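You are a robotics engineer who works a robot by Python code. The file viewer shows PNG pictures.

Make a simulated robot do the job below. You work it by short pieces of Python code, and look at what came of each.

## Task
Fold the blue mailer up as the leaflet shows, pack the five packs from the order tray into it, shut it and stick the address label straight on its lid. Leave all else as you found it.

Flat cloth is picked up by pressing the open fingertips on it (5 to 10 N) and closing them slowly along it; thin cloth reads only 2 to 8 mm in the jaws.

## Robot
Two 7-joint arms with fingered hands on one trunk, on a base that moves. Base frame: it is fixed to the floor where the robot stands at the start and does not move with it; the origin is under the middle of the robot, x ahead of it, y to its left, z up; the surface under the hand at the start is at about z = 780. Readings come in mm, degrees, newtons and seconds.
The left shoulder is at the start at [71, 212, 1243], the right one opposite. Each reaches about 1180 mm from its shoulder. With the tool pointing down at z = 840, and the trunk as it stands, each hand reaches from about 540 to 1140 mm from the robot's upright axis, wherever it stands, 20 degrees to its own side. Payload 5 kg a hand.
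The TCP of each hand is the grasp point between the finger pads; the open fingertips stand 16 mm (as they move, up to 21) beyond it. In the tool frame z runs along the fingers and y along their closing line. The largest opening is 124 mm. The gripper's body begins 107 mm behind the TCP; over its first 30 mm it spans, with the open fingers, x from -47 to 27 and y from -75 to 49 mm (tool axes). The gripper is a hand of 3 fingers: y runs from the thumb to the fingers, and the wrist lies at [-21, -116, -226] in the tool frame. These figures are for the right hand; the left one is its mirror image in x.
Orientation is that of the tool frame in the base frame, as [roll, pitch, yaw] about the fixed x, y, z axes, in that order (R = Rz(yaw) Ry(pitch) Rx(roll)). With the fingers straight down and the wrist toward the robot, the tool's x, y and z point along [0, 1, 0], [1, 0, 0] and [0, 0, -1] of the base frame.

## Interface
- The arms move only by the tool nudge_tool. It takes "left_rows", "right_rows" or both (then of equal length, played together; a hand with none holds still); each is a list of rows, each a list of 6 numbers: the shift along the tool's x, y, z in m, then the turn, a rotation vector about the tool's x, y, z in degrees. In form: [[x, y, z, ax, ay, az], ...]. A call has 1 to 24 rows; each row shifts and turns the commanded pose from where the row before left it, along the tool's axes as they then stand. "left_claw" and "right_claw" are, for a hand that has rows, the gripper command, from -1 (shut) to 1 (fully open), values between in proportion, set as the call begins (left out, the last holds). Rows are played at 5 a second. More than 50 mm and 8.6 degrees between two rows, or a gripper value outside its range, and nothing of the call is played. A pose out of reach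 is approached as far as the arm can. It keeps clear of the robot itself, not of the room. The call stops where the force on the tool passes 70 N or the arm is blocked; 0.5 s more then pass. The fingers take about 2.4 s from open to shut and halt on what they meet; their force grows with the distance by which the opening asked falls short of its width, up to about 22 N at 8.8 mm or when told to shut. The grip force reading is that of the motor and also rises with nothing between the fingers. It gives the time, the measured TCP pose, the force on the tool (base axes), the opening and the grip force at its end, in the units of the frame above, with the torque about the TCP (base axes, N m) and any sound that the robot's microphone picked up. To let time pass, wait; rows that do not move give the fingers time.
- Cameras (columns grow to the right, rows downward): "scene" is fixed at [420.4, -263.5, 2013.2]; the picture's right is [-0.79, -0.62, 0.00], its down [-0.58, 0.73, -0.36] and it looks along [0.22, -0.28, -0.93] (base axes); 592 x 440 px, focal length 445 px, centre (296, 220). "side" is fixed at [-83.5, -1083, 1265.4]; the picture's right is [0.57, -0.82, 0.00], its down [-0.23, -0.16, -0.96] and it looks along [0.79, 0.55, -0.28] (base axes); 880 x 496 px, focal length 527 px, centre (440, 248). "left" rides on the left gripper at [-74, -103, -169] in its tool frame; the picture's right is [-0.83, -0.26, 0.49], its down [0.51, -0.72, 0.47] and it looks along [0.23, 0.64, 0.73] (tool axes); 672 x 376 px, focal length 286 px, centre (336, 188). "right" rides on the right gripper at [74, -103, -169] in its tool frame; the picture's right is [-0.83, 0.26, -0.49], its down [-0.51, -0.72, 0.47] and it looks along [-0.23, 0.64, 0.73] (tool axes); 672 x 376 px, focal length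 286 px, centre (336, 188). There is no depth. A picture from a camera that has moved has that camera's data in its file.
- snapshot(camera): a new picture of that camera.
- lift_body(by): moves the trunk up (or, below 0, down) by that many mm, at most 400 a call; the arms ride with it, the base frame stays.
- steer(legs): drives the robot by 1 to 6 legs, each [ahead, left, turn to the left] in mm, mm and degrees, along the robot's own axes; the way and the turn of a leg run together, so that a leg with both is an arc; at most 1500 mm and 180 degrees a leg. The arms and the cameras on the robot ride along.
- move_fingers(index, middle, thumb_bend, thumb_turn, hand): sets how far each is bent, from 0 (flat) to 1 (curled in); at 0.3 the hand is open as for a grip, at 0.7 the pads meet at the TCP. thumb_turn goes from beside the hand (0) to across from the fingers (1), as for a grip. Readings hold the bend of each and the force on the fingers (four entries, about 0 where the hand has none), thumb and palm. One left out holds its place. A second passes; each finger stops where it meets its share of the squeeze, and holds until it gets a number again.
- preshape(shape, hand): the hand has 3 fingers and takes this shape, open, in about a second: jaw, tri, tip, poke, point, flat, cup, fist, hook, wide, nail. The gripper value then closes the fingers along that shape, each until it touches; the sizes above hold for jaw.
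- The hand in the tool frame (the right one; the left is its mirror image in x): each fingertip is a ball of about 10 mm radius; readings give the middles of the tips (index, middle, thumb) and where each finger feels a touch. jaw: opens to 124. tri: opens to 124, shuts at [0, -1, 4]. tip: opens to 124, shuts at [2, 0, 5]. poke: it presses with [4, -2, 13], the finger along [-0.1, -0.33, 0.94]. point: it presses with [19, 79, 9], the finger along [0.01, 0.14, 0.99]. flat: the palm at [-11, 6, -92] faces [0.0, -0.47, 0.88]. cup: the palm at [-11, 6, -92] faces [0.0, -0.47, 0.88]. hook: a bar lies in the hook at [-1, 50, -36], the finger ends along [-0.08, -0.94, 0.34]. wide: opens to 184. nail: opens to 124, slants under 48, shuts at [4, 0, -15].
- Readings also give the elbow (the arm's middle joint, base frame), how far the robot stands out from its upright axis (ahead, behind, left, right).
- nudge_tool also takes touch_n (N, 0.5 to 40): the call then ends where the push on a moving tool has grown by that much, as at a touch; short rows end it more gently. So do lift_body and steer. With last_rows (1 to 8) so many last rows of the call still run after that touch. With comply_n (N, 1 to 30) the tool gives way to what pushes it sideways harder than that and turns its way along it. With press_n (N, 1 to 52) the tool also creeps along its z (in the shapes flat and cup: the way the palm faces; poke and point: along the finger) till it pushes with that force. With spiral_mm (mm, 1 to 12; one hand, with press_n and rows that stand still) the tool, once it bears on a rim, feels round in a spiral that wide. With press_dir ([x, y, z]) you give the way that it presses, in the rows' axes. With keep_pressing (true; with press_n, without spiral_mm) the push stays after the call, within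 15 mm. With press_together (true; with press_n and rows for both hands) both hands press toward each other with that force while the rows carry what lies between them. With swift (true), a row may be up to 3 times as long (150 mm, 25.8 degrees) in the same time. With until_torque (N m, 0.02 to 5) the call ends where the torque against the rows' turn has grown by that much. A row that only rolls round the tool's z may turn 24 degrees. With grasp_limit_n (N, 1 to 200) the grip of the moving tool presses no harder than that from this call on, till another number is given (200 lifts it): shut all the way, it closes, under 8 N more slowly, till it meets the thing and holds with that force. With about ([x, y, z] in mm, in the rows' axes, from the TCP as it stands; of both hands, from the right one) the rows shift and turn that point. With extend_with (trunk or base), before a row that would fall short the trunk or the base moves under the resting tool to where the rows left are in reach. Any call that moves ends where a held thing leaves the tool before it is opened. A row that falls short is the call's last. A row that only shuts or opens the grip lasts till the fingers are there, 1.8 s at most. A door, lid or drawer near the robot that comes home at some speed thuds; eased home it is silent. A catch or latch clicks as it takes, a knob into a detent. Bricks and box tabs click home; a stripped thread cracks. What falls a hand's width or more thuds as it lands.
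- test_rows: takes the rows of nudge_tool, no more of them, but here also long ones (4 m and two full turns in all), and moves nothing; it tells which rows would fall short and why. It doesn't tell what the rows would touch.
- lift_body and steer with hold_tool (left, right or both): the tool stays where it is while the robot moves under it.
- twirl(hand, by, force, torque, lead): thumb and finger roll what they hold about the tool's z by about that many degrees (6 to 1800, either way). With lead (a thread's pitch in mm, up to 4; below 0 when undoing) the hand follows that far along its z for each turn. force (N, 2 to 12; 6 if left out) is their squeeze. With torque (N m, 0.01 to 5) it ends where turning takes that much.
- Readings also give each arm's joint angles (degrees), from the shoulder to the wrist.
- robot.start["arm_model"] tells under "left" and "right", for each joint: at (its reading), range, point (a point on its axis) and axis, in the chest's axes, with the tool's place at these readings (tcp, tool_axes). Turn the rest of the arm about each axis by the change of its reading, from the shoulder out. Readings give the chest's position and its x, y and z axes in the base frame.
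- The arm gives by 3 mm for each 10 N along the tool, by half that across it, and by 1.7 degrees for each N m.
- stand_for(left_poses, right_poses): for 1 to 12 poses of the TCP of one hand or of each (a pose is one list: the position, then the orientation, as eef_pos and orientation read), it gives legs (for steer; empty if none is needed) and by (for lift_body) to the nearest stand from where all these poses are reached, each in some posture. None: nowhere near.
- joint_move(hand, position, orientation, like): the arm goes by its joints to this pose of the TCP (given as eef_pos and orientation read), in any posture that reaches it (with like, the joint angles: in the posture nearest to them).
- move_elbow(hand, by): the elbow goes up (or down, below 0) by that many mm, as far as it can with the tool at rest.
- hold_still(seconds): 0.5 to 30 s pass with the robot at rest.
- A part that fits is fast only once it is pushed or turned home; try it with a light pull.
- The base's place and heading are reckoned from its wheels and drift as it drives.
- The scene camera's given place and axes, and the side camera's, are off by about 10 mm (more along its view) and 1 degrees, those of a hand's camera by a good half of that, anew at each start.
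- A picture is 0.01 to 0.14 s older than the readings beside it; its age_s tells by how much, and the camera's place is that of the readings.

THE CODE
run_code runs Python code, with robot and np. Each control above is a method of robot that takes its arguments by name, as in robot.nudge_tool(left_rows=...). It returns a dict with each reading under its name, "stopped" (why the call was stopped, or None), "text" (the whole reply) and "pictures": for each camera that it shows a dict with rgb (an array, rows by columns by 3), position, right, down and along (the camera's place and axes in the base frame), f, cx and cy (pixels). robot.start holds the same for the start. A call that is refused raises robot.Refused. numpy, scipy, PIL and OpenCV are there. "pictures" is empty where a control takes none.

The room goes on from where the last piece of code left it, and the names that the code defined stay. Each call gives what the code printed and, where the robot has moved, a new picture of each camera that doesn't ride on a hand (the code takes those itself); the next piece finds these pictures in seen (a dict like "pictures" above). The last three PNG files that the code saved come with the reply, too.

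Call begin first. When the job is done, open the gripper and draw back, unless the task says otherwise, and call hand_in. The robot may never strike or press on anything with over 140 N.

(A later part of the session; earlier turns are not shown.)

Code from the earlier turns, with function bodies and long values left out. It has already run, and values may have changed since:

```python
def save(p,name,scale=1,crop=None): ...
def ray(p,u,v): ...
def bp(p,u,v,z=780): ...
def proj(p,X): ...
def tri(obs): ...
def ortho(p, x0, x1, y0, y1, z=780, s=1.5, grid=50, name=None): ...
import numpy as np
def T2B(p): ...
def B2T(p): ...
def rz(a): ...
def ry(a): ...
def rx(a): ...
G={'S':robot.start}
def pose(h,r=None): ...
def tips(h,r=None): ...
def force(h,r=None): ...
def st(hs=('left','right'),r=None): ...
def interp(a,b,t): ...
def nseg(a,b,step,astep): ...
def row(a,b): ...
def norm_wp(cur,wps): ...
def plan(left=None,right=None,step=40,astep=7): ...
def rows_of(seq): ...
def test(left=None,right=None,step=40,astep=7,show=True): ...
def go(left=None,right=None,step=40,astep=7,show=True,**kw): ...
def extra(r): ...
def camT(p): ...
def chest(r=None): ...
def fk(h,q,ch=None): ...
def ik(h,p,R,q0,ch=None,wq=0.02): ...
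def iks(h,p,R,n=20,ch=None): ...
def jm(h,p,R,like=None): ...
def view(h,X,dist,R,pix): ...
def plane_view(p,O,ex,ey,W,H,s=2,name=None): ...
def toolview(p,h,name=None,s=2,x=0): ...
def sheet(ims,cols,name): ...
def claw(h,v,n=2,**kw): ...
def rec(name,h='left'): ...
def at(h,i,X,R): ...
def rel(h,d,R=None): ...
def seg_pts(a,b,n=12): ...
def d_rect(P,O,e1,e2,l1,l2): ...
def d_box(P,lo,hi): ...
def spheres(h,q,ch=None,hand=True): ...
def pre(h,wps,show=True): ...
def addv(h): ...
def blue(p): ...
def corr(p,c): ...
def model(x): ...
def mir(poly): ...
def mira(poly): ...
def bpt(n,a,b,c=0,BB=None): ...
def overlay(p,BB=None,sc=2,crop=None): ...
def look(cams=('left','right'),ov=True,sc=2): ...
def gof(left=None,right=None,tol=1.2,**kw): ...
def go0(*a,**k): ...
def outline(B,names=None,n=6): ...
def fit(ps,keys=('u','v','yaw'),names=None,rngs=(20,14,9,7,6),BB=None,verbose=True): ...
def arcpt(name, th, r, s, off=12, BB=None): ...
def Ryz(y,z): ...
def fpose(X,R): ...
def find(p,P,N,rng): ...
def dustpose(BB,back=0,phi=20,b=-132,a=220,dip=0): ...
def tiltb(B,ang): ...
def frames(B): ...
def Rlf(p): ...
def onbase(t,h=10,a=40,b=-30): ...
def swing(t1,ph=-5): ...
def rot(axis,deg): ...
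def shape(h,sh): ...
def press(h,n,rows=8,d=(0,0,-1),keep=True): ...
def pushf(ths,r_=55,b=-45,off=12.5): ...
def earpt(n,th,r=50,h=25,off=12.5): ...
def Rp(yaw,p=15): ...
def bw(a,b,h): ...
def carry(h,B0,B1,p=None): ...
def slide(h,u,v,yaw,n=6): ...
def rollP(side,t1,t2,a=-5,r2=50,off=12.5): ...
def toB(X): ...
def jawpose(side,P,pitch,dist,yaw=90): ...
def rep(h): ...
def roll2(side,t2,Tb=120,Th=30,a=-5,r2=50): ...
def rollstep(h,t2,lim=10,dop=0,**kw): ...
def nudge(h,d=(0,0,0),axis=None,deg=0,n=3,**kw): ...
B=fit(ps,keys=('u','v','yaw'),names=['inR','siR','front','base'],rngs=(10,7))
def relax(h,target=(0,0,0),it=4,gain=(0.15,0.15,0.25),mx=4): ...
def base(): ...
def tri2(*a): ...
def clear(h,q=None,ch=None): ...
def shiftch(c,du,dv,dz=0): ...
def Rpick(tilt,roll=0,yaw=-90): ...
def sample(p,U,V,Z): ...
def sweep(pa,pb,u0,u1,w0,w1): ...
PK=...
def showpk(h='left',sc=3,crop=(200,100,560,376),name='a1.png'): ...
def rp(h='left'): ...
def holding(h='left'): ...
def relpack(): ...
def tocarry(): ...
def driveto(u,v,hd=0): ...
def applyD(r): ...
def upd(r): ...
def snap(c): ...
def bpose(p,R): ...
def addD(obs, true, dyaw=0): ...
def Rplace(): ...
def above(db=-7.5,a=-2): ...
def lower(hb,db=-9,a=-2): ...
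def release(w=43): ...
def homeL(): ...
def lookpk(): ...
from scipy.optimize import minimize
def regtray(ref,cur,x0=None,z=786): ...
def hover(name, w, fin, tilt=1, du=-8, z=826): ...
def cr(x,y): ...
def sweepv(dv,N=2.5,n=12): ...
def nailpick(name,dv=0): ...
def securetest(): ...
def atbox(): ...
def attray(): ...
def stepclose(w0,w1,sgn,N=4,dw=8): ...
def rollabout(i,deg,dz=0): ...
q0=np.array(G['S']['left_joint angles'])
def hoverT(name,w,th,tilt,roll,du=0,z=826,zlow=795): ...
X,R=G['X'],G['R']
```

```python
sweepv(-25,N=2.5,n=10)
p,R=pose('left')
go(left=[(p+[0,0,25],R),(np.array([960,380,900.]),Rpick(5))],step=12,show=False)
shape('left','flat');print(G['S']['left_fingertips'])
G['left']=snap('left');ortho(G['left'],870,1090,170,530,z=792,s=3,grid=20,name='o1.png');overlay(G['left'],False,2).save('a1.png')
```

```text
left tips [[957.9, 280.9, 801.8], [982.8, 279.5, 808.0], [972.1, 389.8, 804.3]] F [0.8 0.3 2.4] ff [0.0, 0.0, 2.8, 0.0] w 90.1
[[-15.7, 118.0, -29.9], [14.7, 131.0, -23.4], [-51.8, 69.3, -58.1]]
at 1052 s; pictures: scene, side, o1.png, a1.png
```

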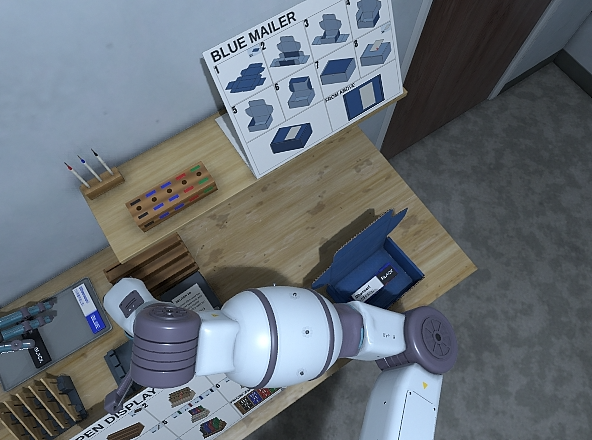

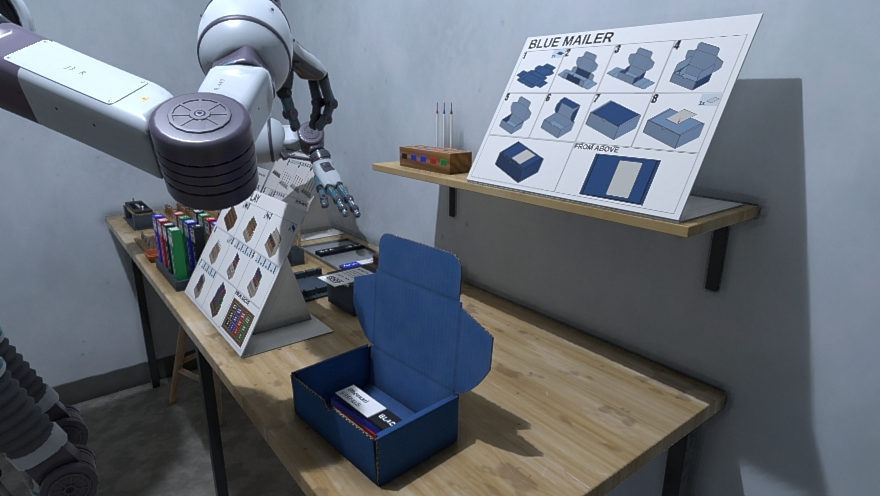

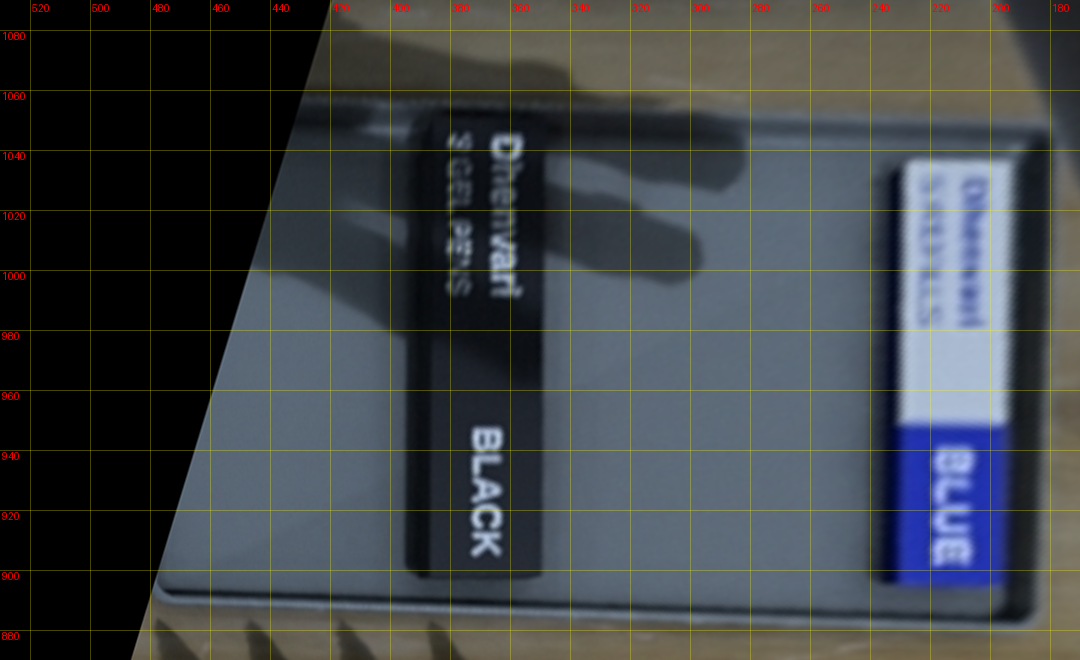

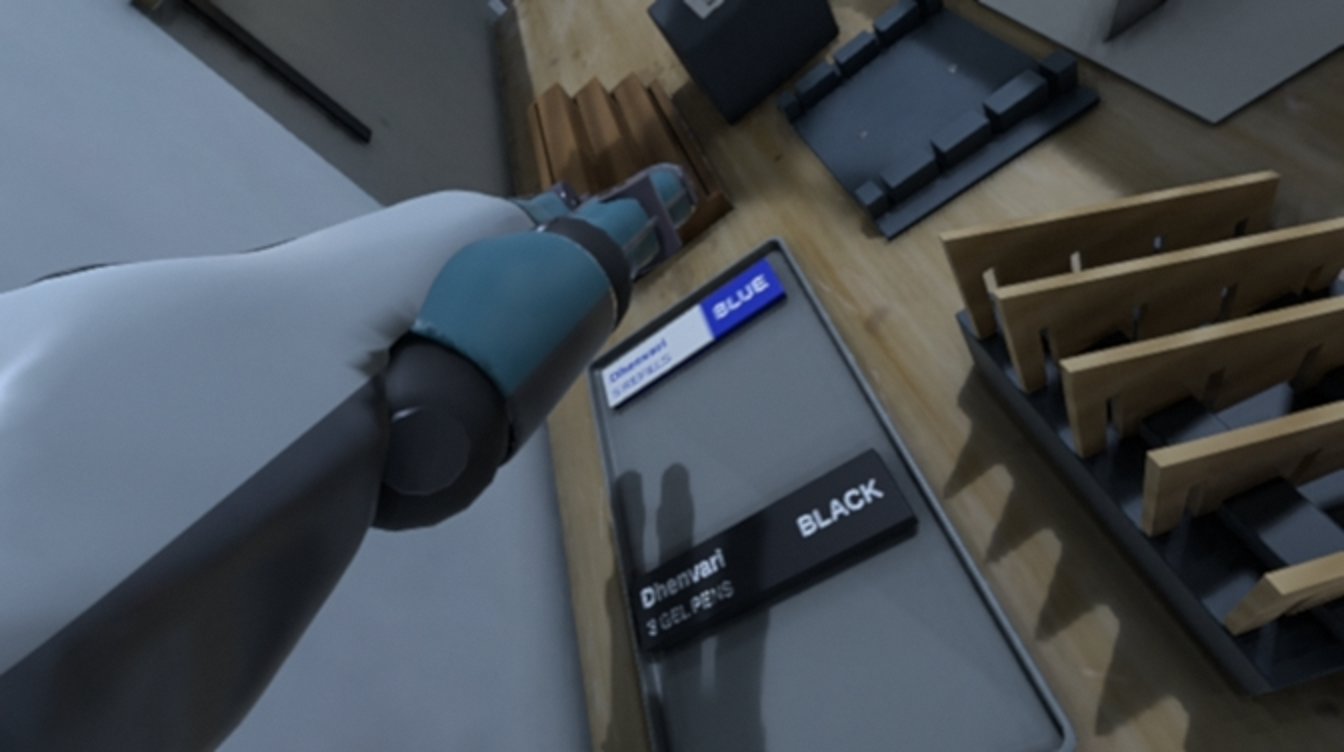

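```python
PK['black'].update(c=(975,369),yaw=-0.3);PK['wb'].update(c=(966,212),yaw=-1)
R=Rpick(1);X=np.array([966,210,0.])-R@[14.7,131,-23.4]
wl=[(X+[0,0,850],R),(X+[0,0,818],R)];m,e=pre('left',wl+[(X+[0,0,800],R),(X+[0,45,800],R)]);assert min(m.values())>12 and e<2
gof(left=wl,step=12,show=False);rp()
go(left=[(X+[0,0,797],R)],step=1.5,touch_n=2,show=False);rp()
sweepv(20,N=2.5,n=10);showpk(name='a2.png',crop=(200,20,560,296))
sweepv(30,N=2.5,n=12);showpk(crop=(200,20,560,296))
```

```text
pre left {'pen': 165, 'shelf': 289, 'leaf': 636, 'table': 71, 'gel': 15, 'up': 70, 'div': 25, 'wall': 60} ikerr 0.0 q [ 68.  22. -56.  46.  91. -71. -83.]
left tips [[935.8, 223.8, 823.5], [966.3, 210.8, 817.6], [900.5, 273.2, 850.8]] F [-0.  -0.2  0.5] ff [0.1, 0.0, 0.0, 0.1] w 118.8
left tips [[935.0, 222.0, 804.2], [965.2, 208.0, 800.1], [899.7, 271.4, 831.5]] F [0.2 0.8 1.4] ff [0.0, 2.3, 0.0, 0.1] w 118.8
left tips [[934.4, 242.2, 805.1], [965.6, 229.8, 799.4], [899.1, 291.6, 832.3]] F [ 0.4 -0.6  2.9] ff [0.1, 2.6, 0.0, 0.0] w 118.8
left tips [[934.9, 273.5, 805.5], [965.1, 260.0, 800.5], [899.5, 322.9, 832.7]] F [ 0.9 -0.1  2.8] ff [0.0, 2.7, 0.0, 0.0] w 118.8
at 1065 s; pictures: scene, side, a2.png, a1.png
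```

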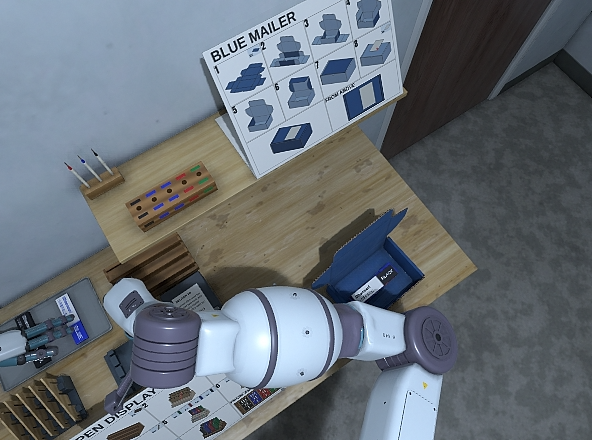

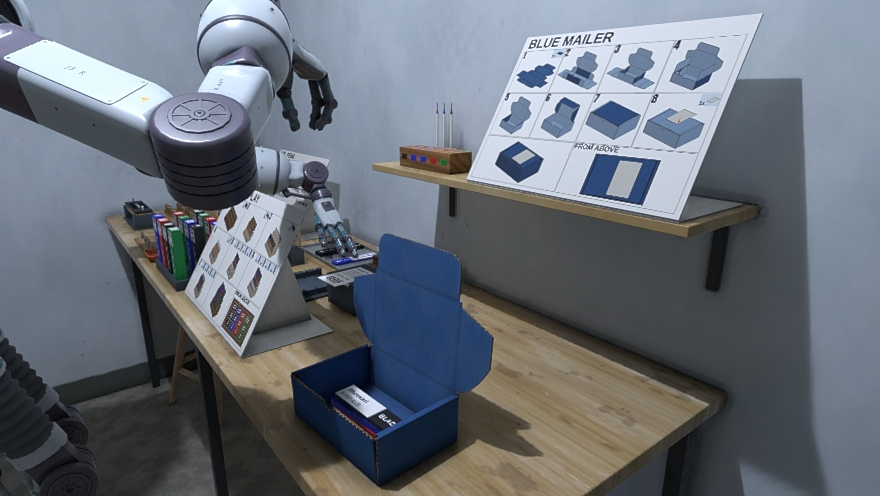

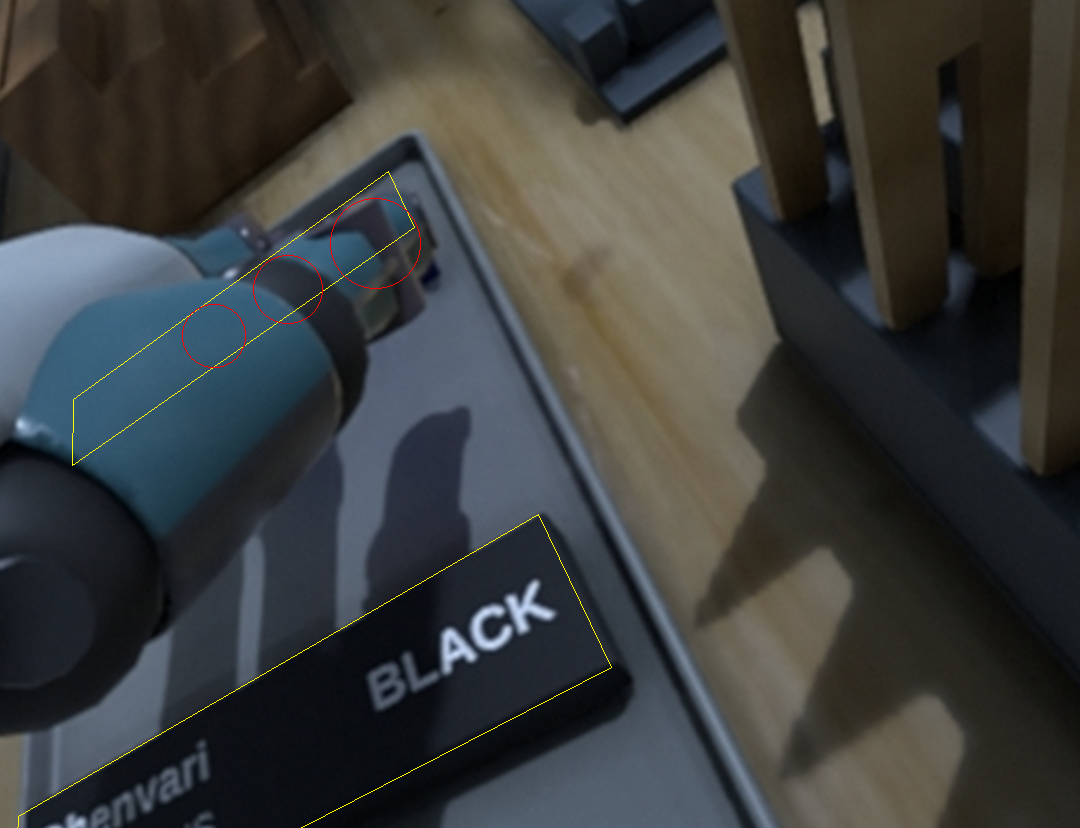

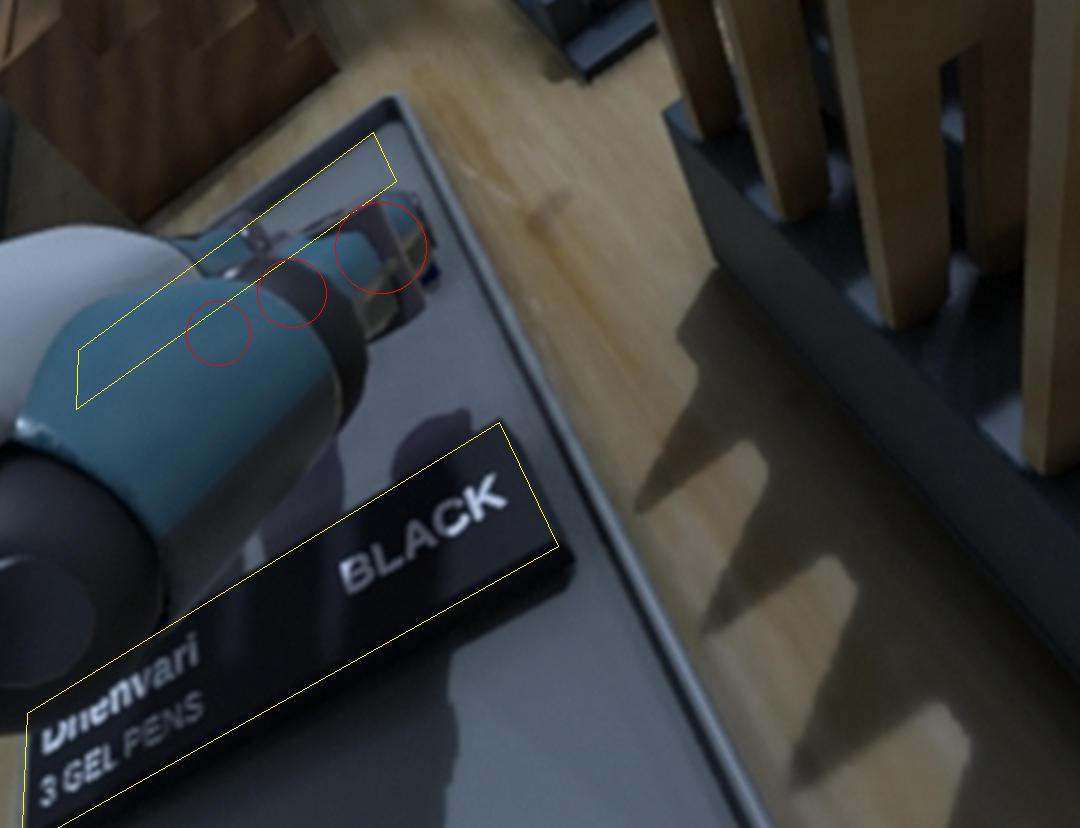

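```python
p,R=pose('left')
go(left=[(p+[0,-10,30],R),(np.array([966,369,890.]),Rpick(1))],step=12,show=False)
shape('left','jaw');PK['wb'].update(c=(966,262))
hover('black',54,18,du=-8)
X,R=G['X'],G['R'];showpk(name='a2.png')
go(left=[(X+[0,0,808],R)],step=5,show=False)
go(left=[(X+[0,0,795],R)],step=1.5,touch_n=2.5,show=False);rp()
r=claw('left',-1,n=5,grasp_limit_n=10);extra(r);rp();print(G['S'].get('left_touch'))
G['Rg']=pose('left')[1];nudge('left',(0,0,20),n=4);rp();showpk()
```

```text
pre left {'pen': 184, 'shelf': 290, 'leaf': 650, 'table': 93, 'gel': 28, 'up': 90, 'div': 52, 'wall': 44} ikerr 0.0 q [ 70.  20. -55.  44.  90. -72. -82.]
left tips [[958.3, 331.4, 821.5], [980.7, 331.1, 821.7], [965.9, 406.6, 823.7]] F [-1.1  0.6  0.8] ff [0.0, 0.0, 0.2, 0.1] w 54.3
   >> stopped in row 7 (left hand): the force on the tool changed by as much as was asked; the commanded pose now lies on the row's line, as far along as the tool got
STOPPED: stopped in row 7 (left hand): the force on the tool changed by as much as was asked; the commanded pose now lies on the row's line, as far along as the tool got
left tips [[959.1, 331.3, 794.9], [981.5, 331.2, 794.8], [966.1, 406.5, 797.2]] F [0.  0.  0.7] ff [0.4, 0.0, 0.1, 0.0] w 54.2
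left tips [[957.9, 345.5, 794.7], [981.2, 343.0, 795.4], [967.1, 398.2, 797.9]] F [0.2 0.1 0.8] ff [8.7, 2.4, 10.2, 0.0] w 31.8
[[-8.5, 17.3, 6.2], [16.2, 17.6, 5.7], [-0.7, -22.0, 5.1]]
left tips [[959.1, 344.2, 814.2], [982.9, 343.4, 814.9], [967.5, 397.0, 815.2]] F [-0.4 -0.9 -0.5] ff [8.1, 2.0, 9.9, 0.0] w 30.9
at 1081 s; pictures: scene, side, a2.png, a1.png
```

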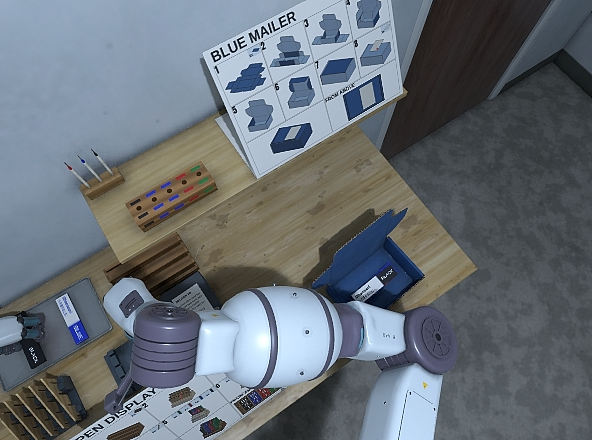

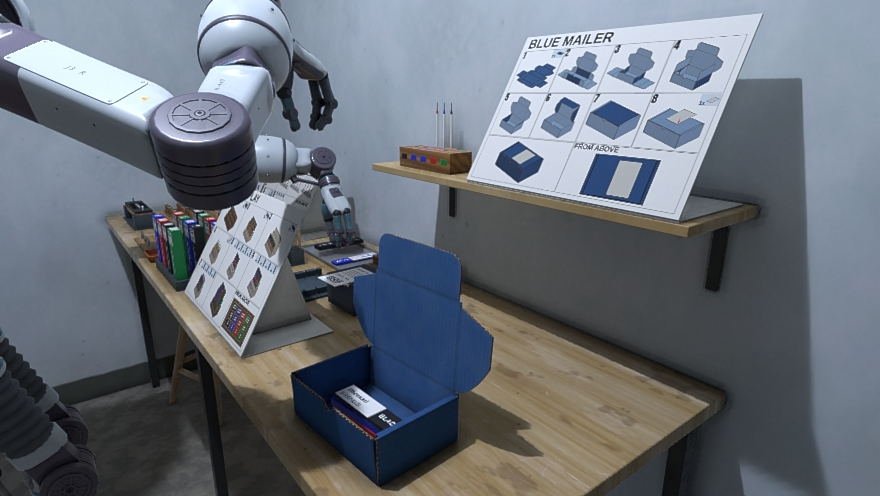

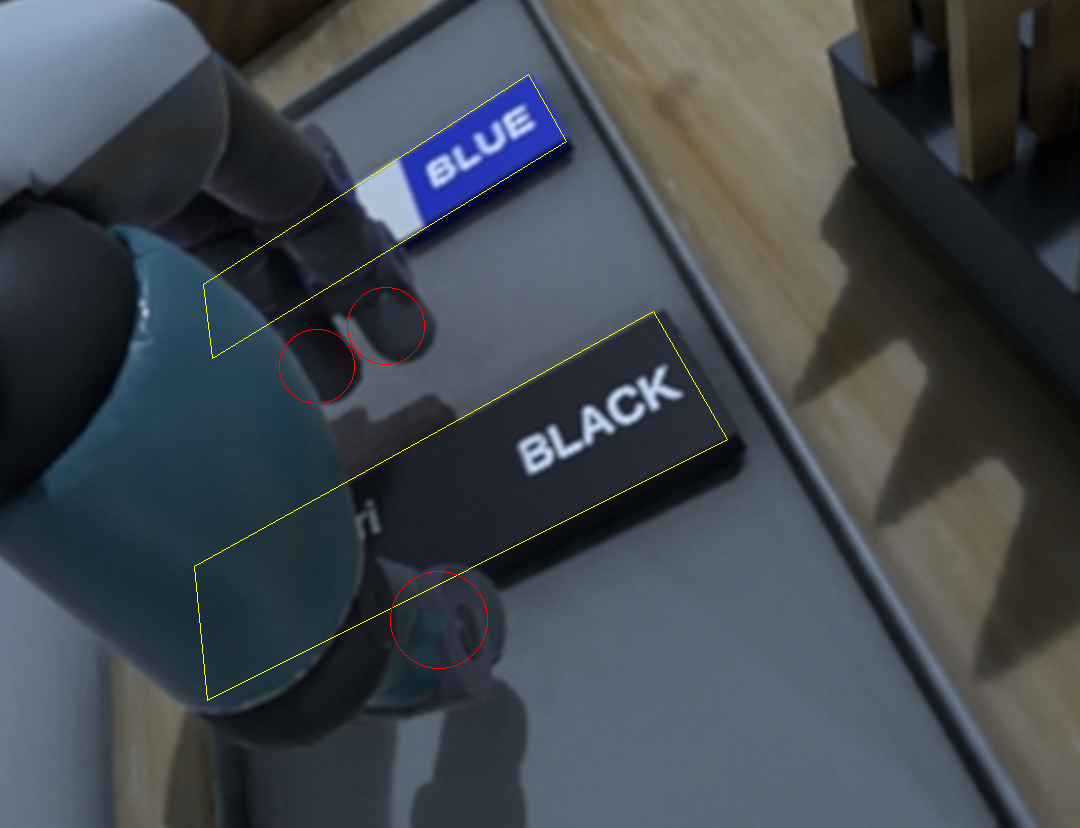

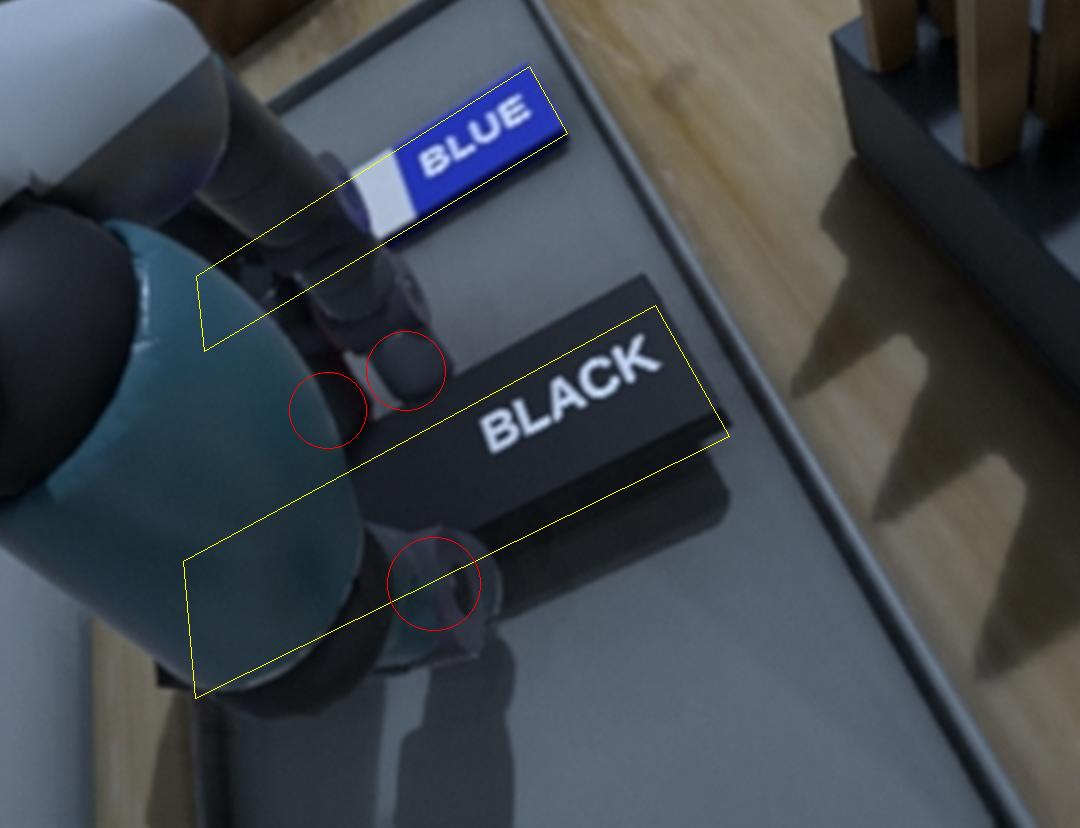

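```python
PK.pop('black');G['pyaw']=-1.5
p,R=pose('left')
wl=[(p+[0,0,50],R),(np.array([940,420,980.]),ry(-11)@R)];m,e=pre('left',wl);assert min(m.values())>12
gof(left=wl,step=20,show=False);G['trayref2']=snap('left');ortho(G['trayref2'],860,1090,170,530,z=786,s=3,grid=20,name='o1.png')
wl=[(np.array([790,420,1130.]),rz(45)@R),(np.array([720,440,1190.]),rz(90)@R)];m,e=pre('left',wl);assert min(m.values())>12
go(left=wl,step=22,astep=5,show=False);assert holding()
B['lid']=-3
def atbox():
    driveto(-105,-540)
    ps=[snap('left'),snap('right')];G['wood']=True
    Bh=fit(ps,BB=B,rngs=(40,30,20,14,9));Bh=fit(ps,keys=('u','v','yaw','lid'),BB=Bh,rngs=(9,7,6));B['lid']=Bh['lid']
    addD((Bh['u'],Bh['v']),(B['u'],B['v']),B['yaw']-Bh['yaw'])
atbox();look(('left','right'));print(holding())
```

```text
pre left {'pen': 194, 'shelf': 297, 'leaf': 653, 'table': 139, 'gel': 41, 'up': 112, 'div': 95, 'wall': 43} ikerr 0.0 q [ 70.  37. -51.  77.  88. -73. -67.]
pre left {'pen': 219, 'shelf': 333, 'leaf': 688, 'table': 299, 'gel': 173, 'up': 174, 'div': 184, 'wall': 146} ikerr 0.0 q [  72.   53.  -43.  132.   54. -102.   59.]
base [-115.7 -530.7   -0.3] None
fit {'u': 582.9, 'v': -464.8, 'yaw': 4.0} [65, 96] 0.27
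fit {'u': 579.7, 'v': -465.0, 'yaw': 4.0, 'lid': -4.2} [68, 77] 0.36
drift step [6.3 3. ] 0.5 base [-108.8 -533.8    0.2]
True
at 1096 s; pictures: scene, side, o1.png, left.png, right.png
```

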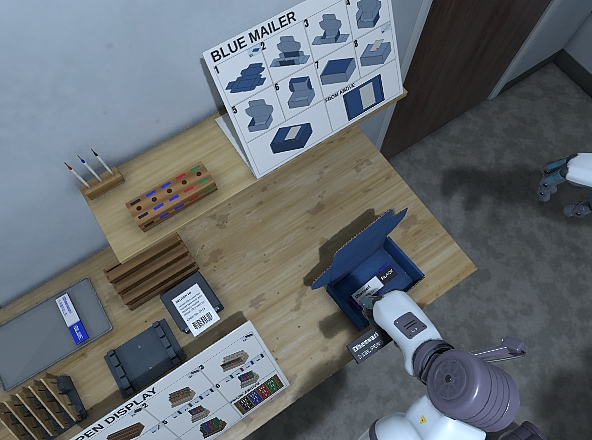

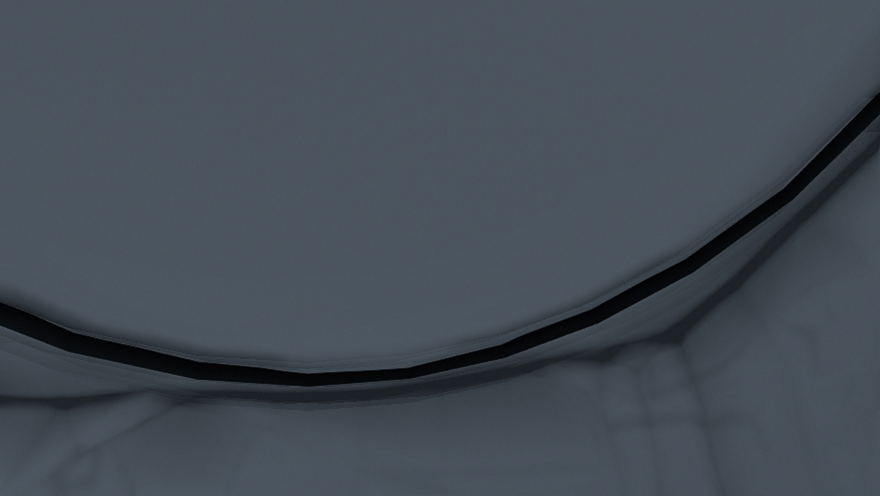

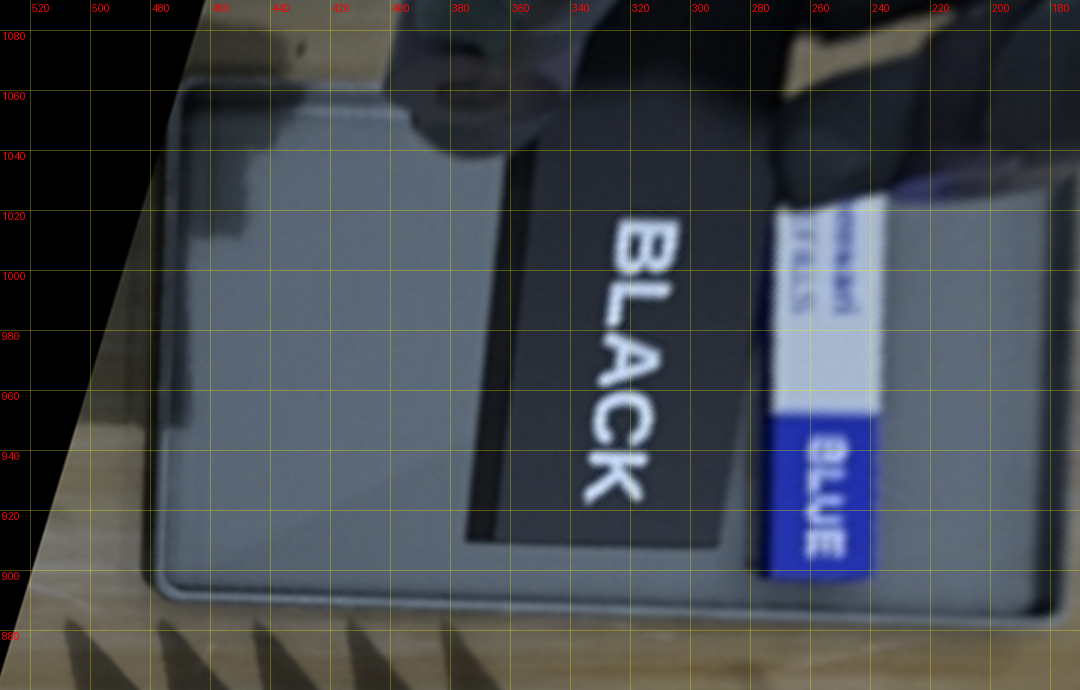

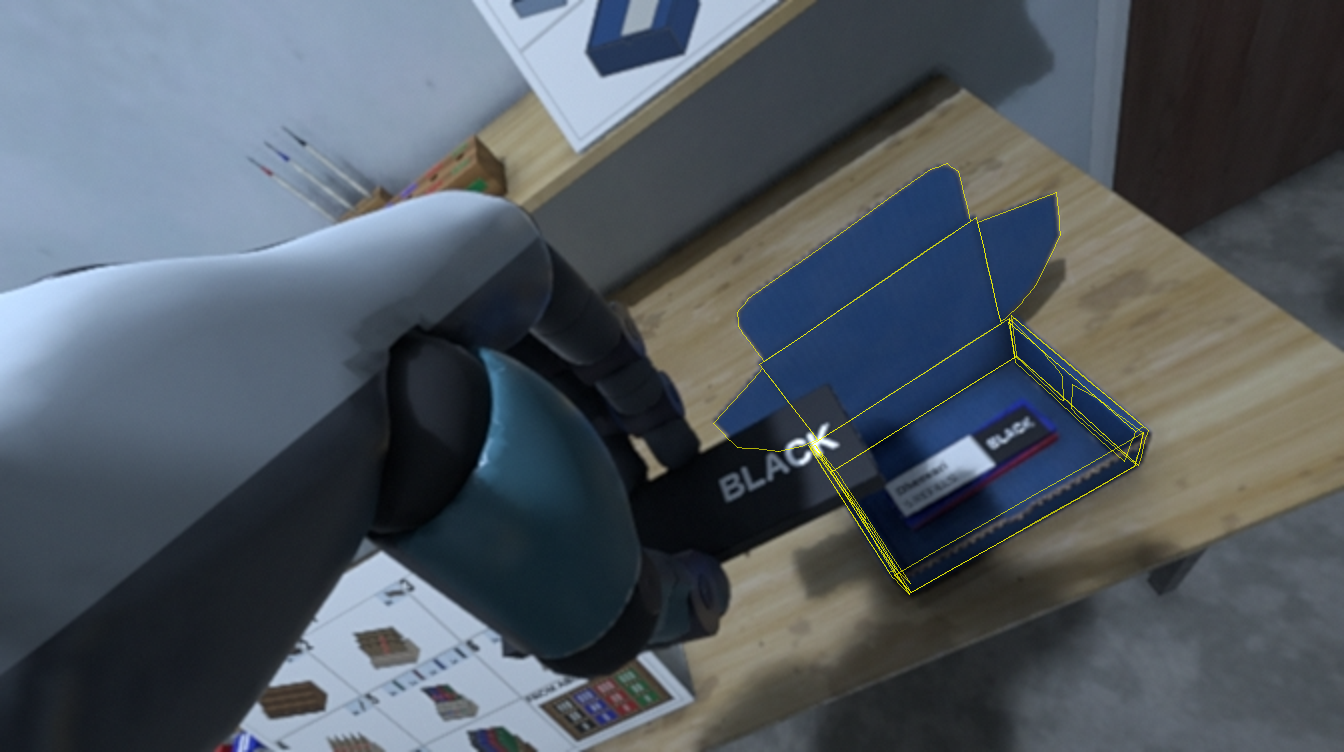

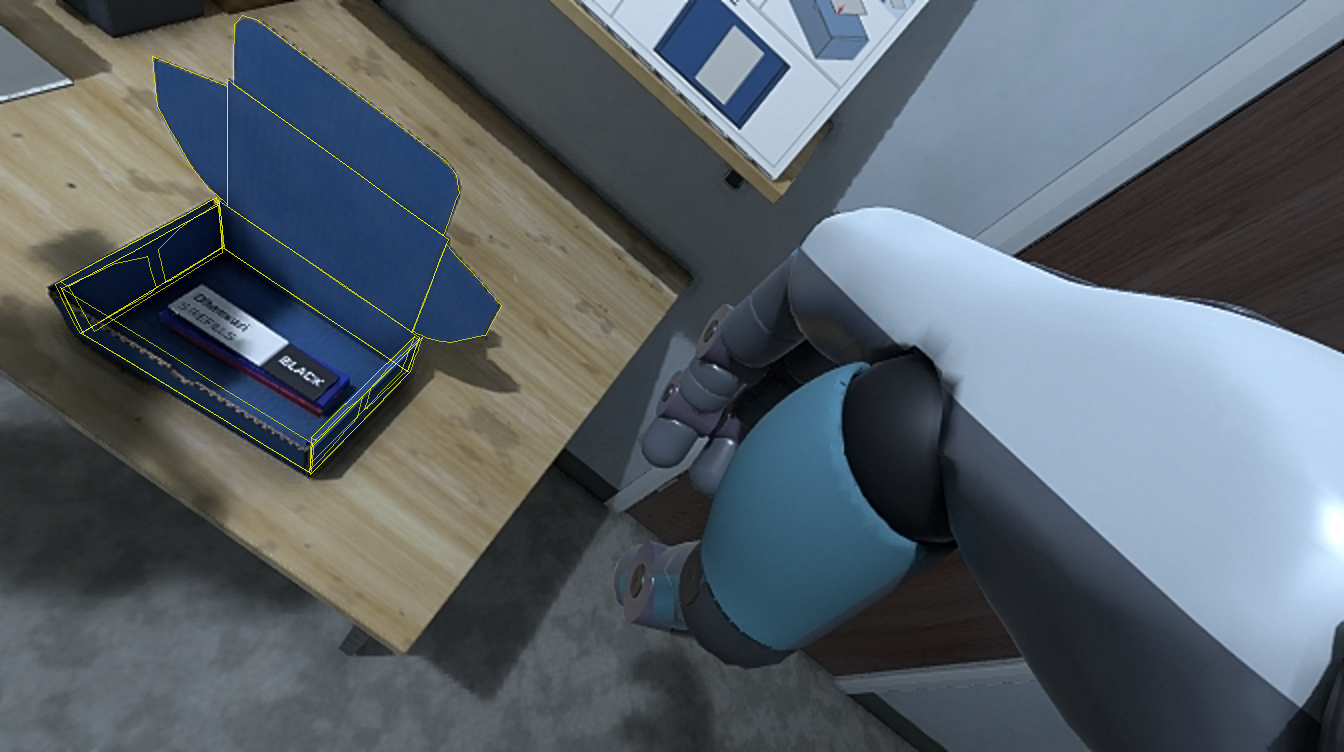

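```python
above(db=-9,a=-4);lower(33,db=-9,a=-4);look(('left',),ov=False)
```

```text
pre left {'pen': 235, 'shelf': 272, 'leaf': 281, 'table': 187, 'gel': 891, 'up': 393, 'div': 543, 'wall': 479} ikerr 0.0 q [ 62.  34. -67. 107.  22. -84.  70.]
L p [ 581.4 -470.8  892.6] y [0.99, 0.1, -0.01] z [-0.01, 0.01, -1.0] F [ 0.4 -0.7 -0.6] w 29.7 g 10.0 ff [7.2, 2.4, 0.0, 0.1, 9.2, 0.1] elb [ 243.  -85. 1085.] q [62, 34, -66, 107, 22, -84, 69]
[-5.3 -8.  68.2] None
   >> stopped in row 9 (left hand): the force on the tool changed by as much as was asked; the commanded pose now lies on the row's line, as far along as the tool got
STOPPED: stopped in row 9 (left hand): the force on the tool changed by as much as was asked; the commanded pose now lies on the row's line, as far along as the tool got
[ -5.  -10.3  49.5] stopped in row 9 (left hand): the force on the tool changed by as much as was asked; the commanded pose now lies on the row's line, as far along as the tool got
left tips [[605.3, -478.1, 825.5], [604.7, -456.0, 826.7], [553.0, -475.9, 828.4]] F [ 0.6 -0.3  1.2] ff [7.4, 2.8, 10.2, 0.0] w 30.3
at 1107 s; pictures: scene, side, left.png
```

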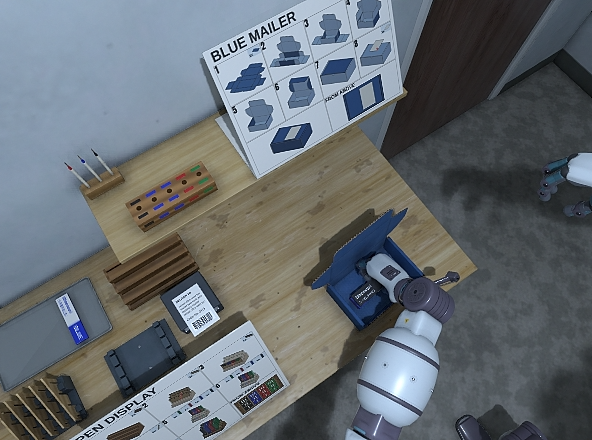

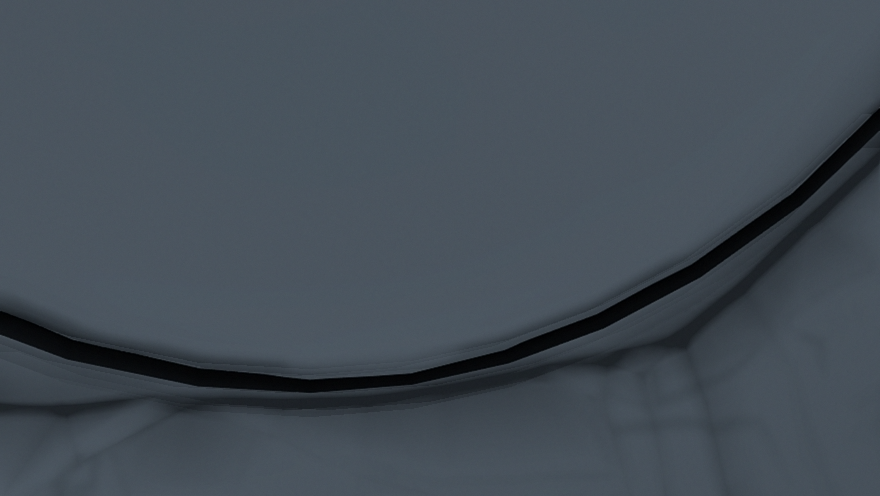

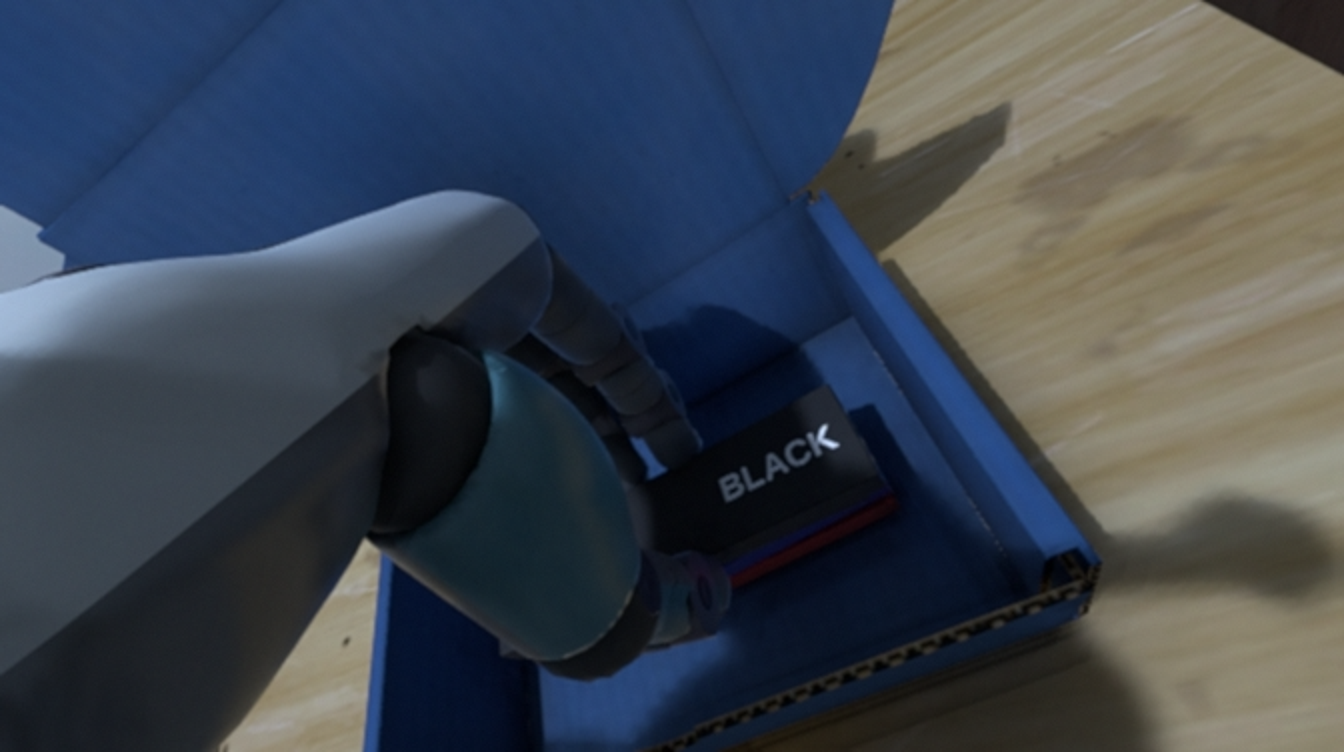

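```python
release();homeL()
def regtray(ref,cur,z=786,dv=-24):
    Ua,Va=np.meshgrid(np.arange(868,894,1.),np.arange(195+dv,490,1.));Ub,Vb=np.meshgrid(np.arange(894,985,1.),np.arange(192+dv,216+dv,1.))
    U=np.r_[Ua.ravel(),Ub.ravel()];V=np.r_[Va.ravel(),Vb.ravel()];a=sample(ref,U,V,z);c=np.array([900,340.])
    def f(x):
        t=np.radians(x[2]);du,dv=U-c[0],V-c[1]
        b=sample(cur,c[0]+x[0]+du*np.cos(t)-dv*np.sin(t),c[1]+x[1]+du*np.sin(t)+dv*np.cos(t),z)
        return -np.corrcoef(a,b)[0,1] if b.std()>0 else 1
    best=min((f([i,j,k]),i,j,k) for i in range(-40,41,3) for j in range(-30,31,3) for k in(-2,-1,0,1,2))
    s=minimize(f,best[1:],method='Nelder-Mead',options=dict(initial_simplex=np.array(best[1:])+np.array([[0,0,0],[1.5,0,0],[0,1.5,0],[0,0,.5]])))
    print('reg',s.x.round(2),round(-s.fun,3));return c+s.x[:2],c,-s.x[2],-s.fun
G['trayref0']=G['trayref'];G['trayref']=G['trayref2']
attray();G['left']=snap('left');ortho(G['left'],860,1090,170,530,z=790,s=3,grid=20,name='o1.png')
```

```text
left tips [[613.8, -476.7, 826.2], [611.1, -454.2, 825.5], [549.1, -475.6, 827.7]] F [-0.2  0.5 -0.6] ff [0.0, 0.0, 0.0, 0.0] w 42.7
pre left {'pen': 294, 'shelf': 324, 'leaf': 332, 'table': 341, 'gel': 892, 'up': 392, 'div': 543, 'wall': 530} ikerr 0.0 q [  74.   52.  -46.  132.   54. -102.   61.]
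base [166.4 257.   -0.9] None
258 205
pre left {'pen': 216, 'shelf': 334, 'leaf': 690, 'table': 273, 'gel': 136, 'up': 169, 'div': 166, 'wall': 115} ikerr 0.0 q [ 69.  39. -53.  82.  88. -71. -64.]
reg [4.8 0.8 0.1] 0.963
drift step [-4.8 -0.8] -0.14 base [161.5 258.1  -1. ]
at 1126 s; pictures: scene, side, o1.png
```

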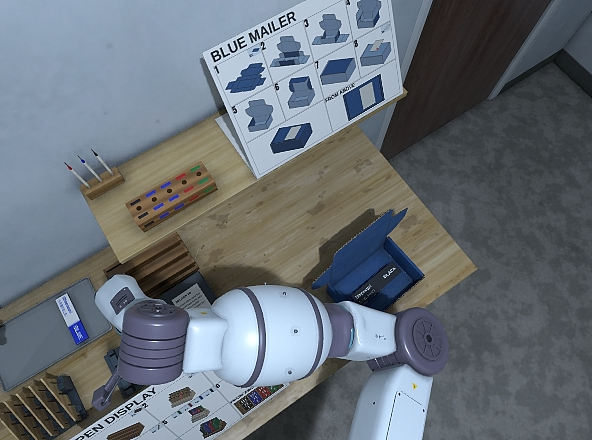

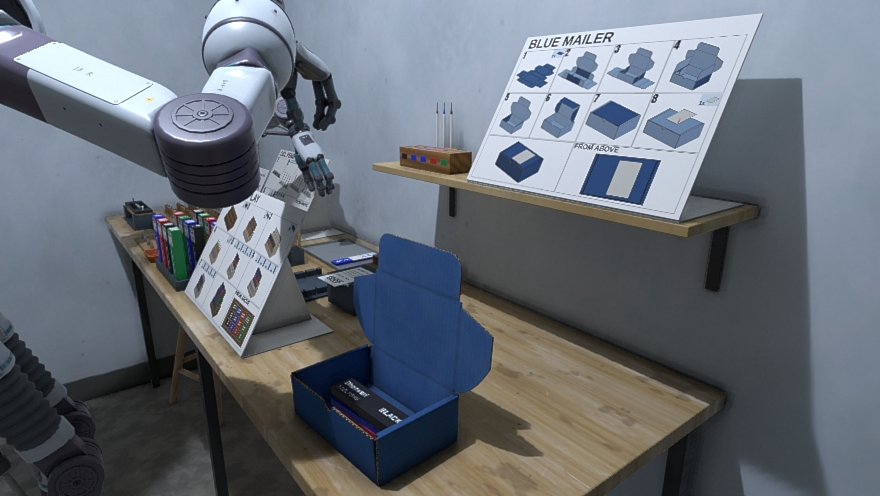

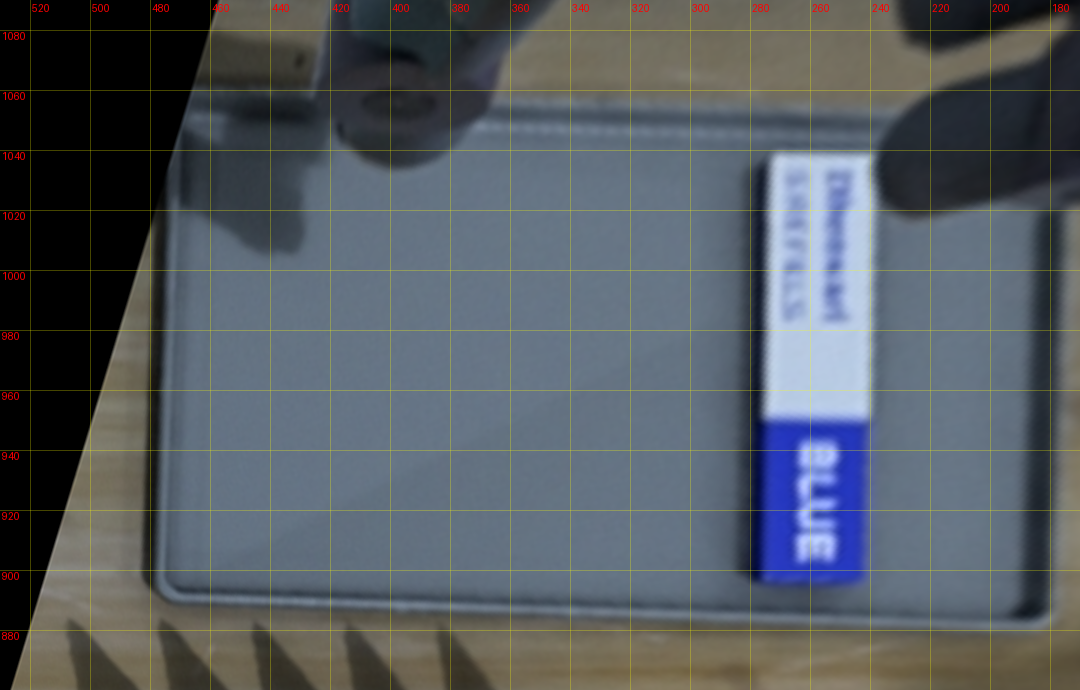

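```python
go(left=[(np.array([955,350,900.]),Rpick(2))],step=20,show=False)
shape('left','flat')
R=Rpick(2);X=np.array([968,212,0.])-R@[14.7,131,-23.4]
wl=[(X+[0,0,850],R),(X+[0,0,810],R)];m,e=pre('left',wl+[(X+[0,0,792],R),(X+[6,27,792],R)]);assert min(m.values())>12 and e<2
gof(left=wl,step=12,show=False)
go(left=[(X+[0,0,788],R)],step=1.5,touch_n=2,show=False);rp()
R=pose('left')[1]
r=upd(robot.nudge_tool(left_rows=[list(map(float,R.T@np.array([6,27,0])/12000))+[0,0,0]]*12,press_n=3,press_dir=[float(x) for x in R.T@np.array([0,0,-1.])]));extra(r);rp()
p,R=pose('left')
go(left=[(p+[0,0,30],R),(np.array([945,400,930.]),Rpick(10))],step=12,show=False)
G['left']=snap('left');ortho(G['left'],860,1090,170,530,z=790,s=3,grid=20,name='o1.png')
```

```text
pre left {'pen': 180, 'shelf': 280, 'leaf': 634, 'table': 63, 'gel': 24, 'up': 66, 'div': 17, 'wall': 56} ikerr 0.0 q [ 67.  23. -58.  51.  91. -67. -79.]
   >> stopped in row 15 (left hand): the force on the tool changed by as much as was asked; the commanded pose now lies on the row's line, as far along as the tool got
STOPPED: stopped in row 15 (left hand): the force on the tool changed by as much as was asked; the commanded pose now lies on the row's line, as far along as the tool got
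left tips [[936.8, 224.0, 796.9], [968.3, 212.1, 791.3], [901.2, 274.3, 822.4]] F [0.2 0.6 1.7] ff [0.1, 1.5, 0.1, 0.0] w 0.0
left tips [[942.1, 250.7, 797.1], [973.6, 238.7, 791.7], [906.5, 301.2, 822.2]] F [-0.1 -2.2  4.9] ff [0.1, 3.3, 0.0, 0.0] w 0.0
at 1143 s; pictures: scene, side, o1.png
```

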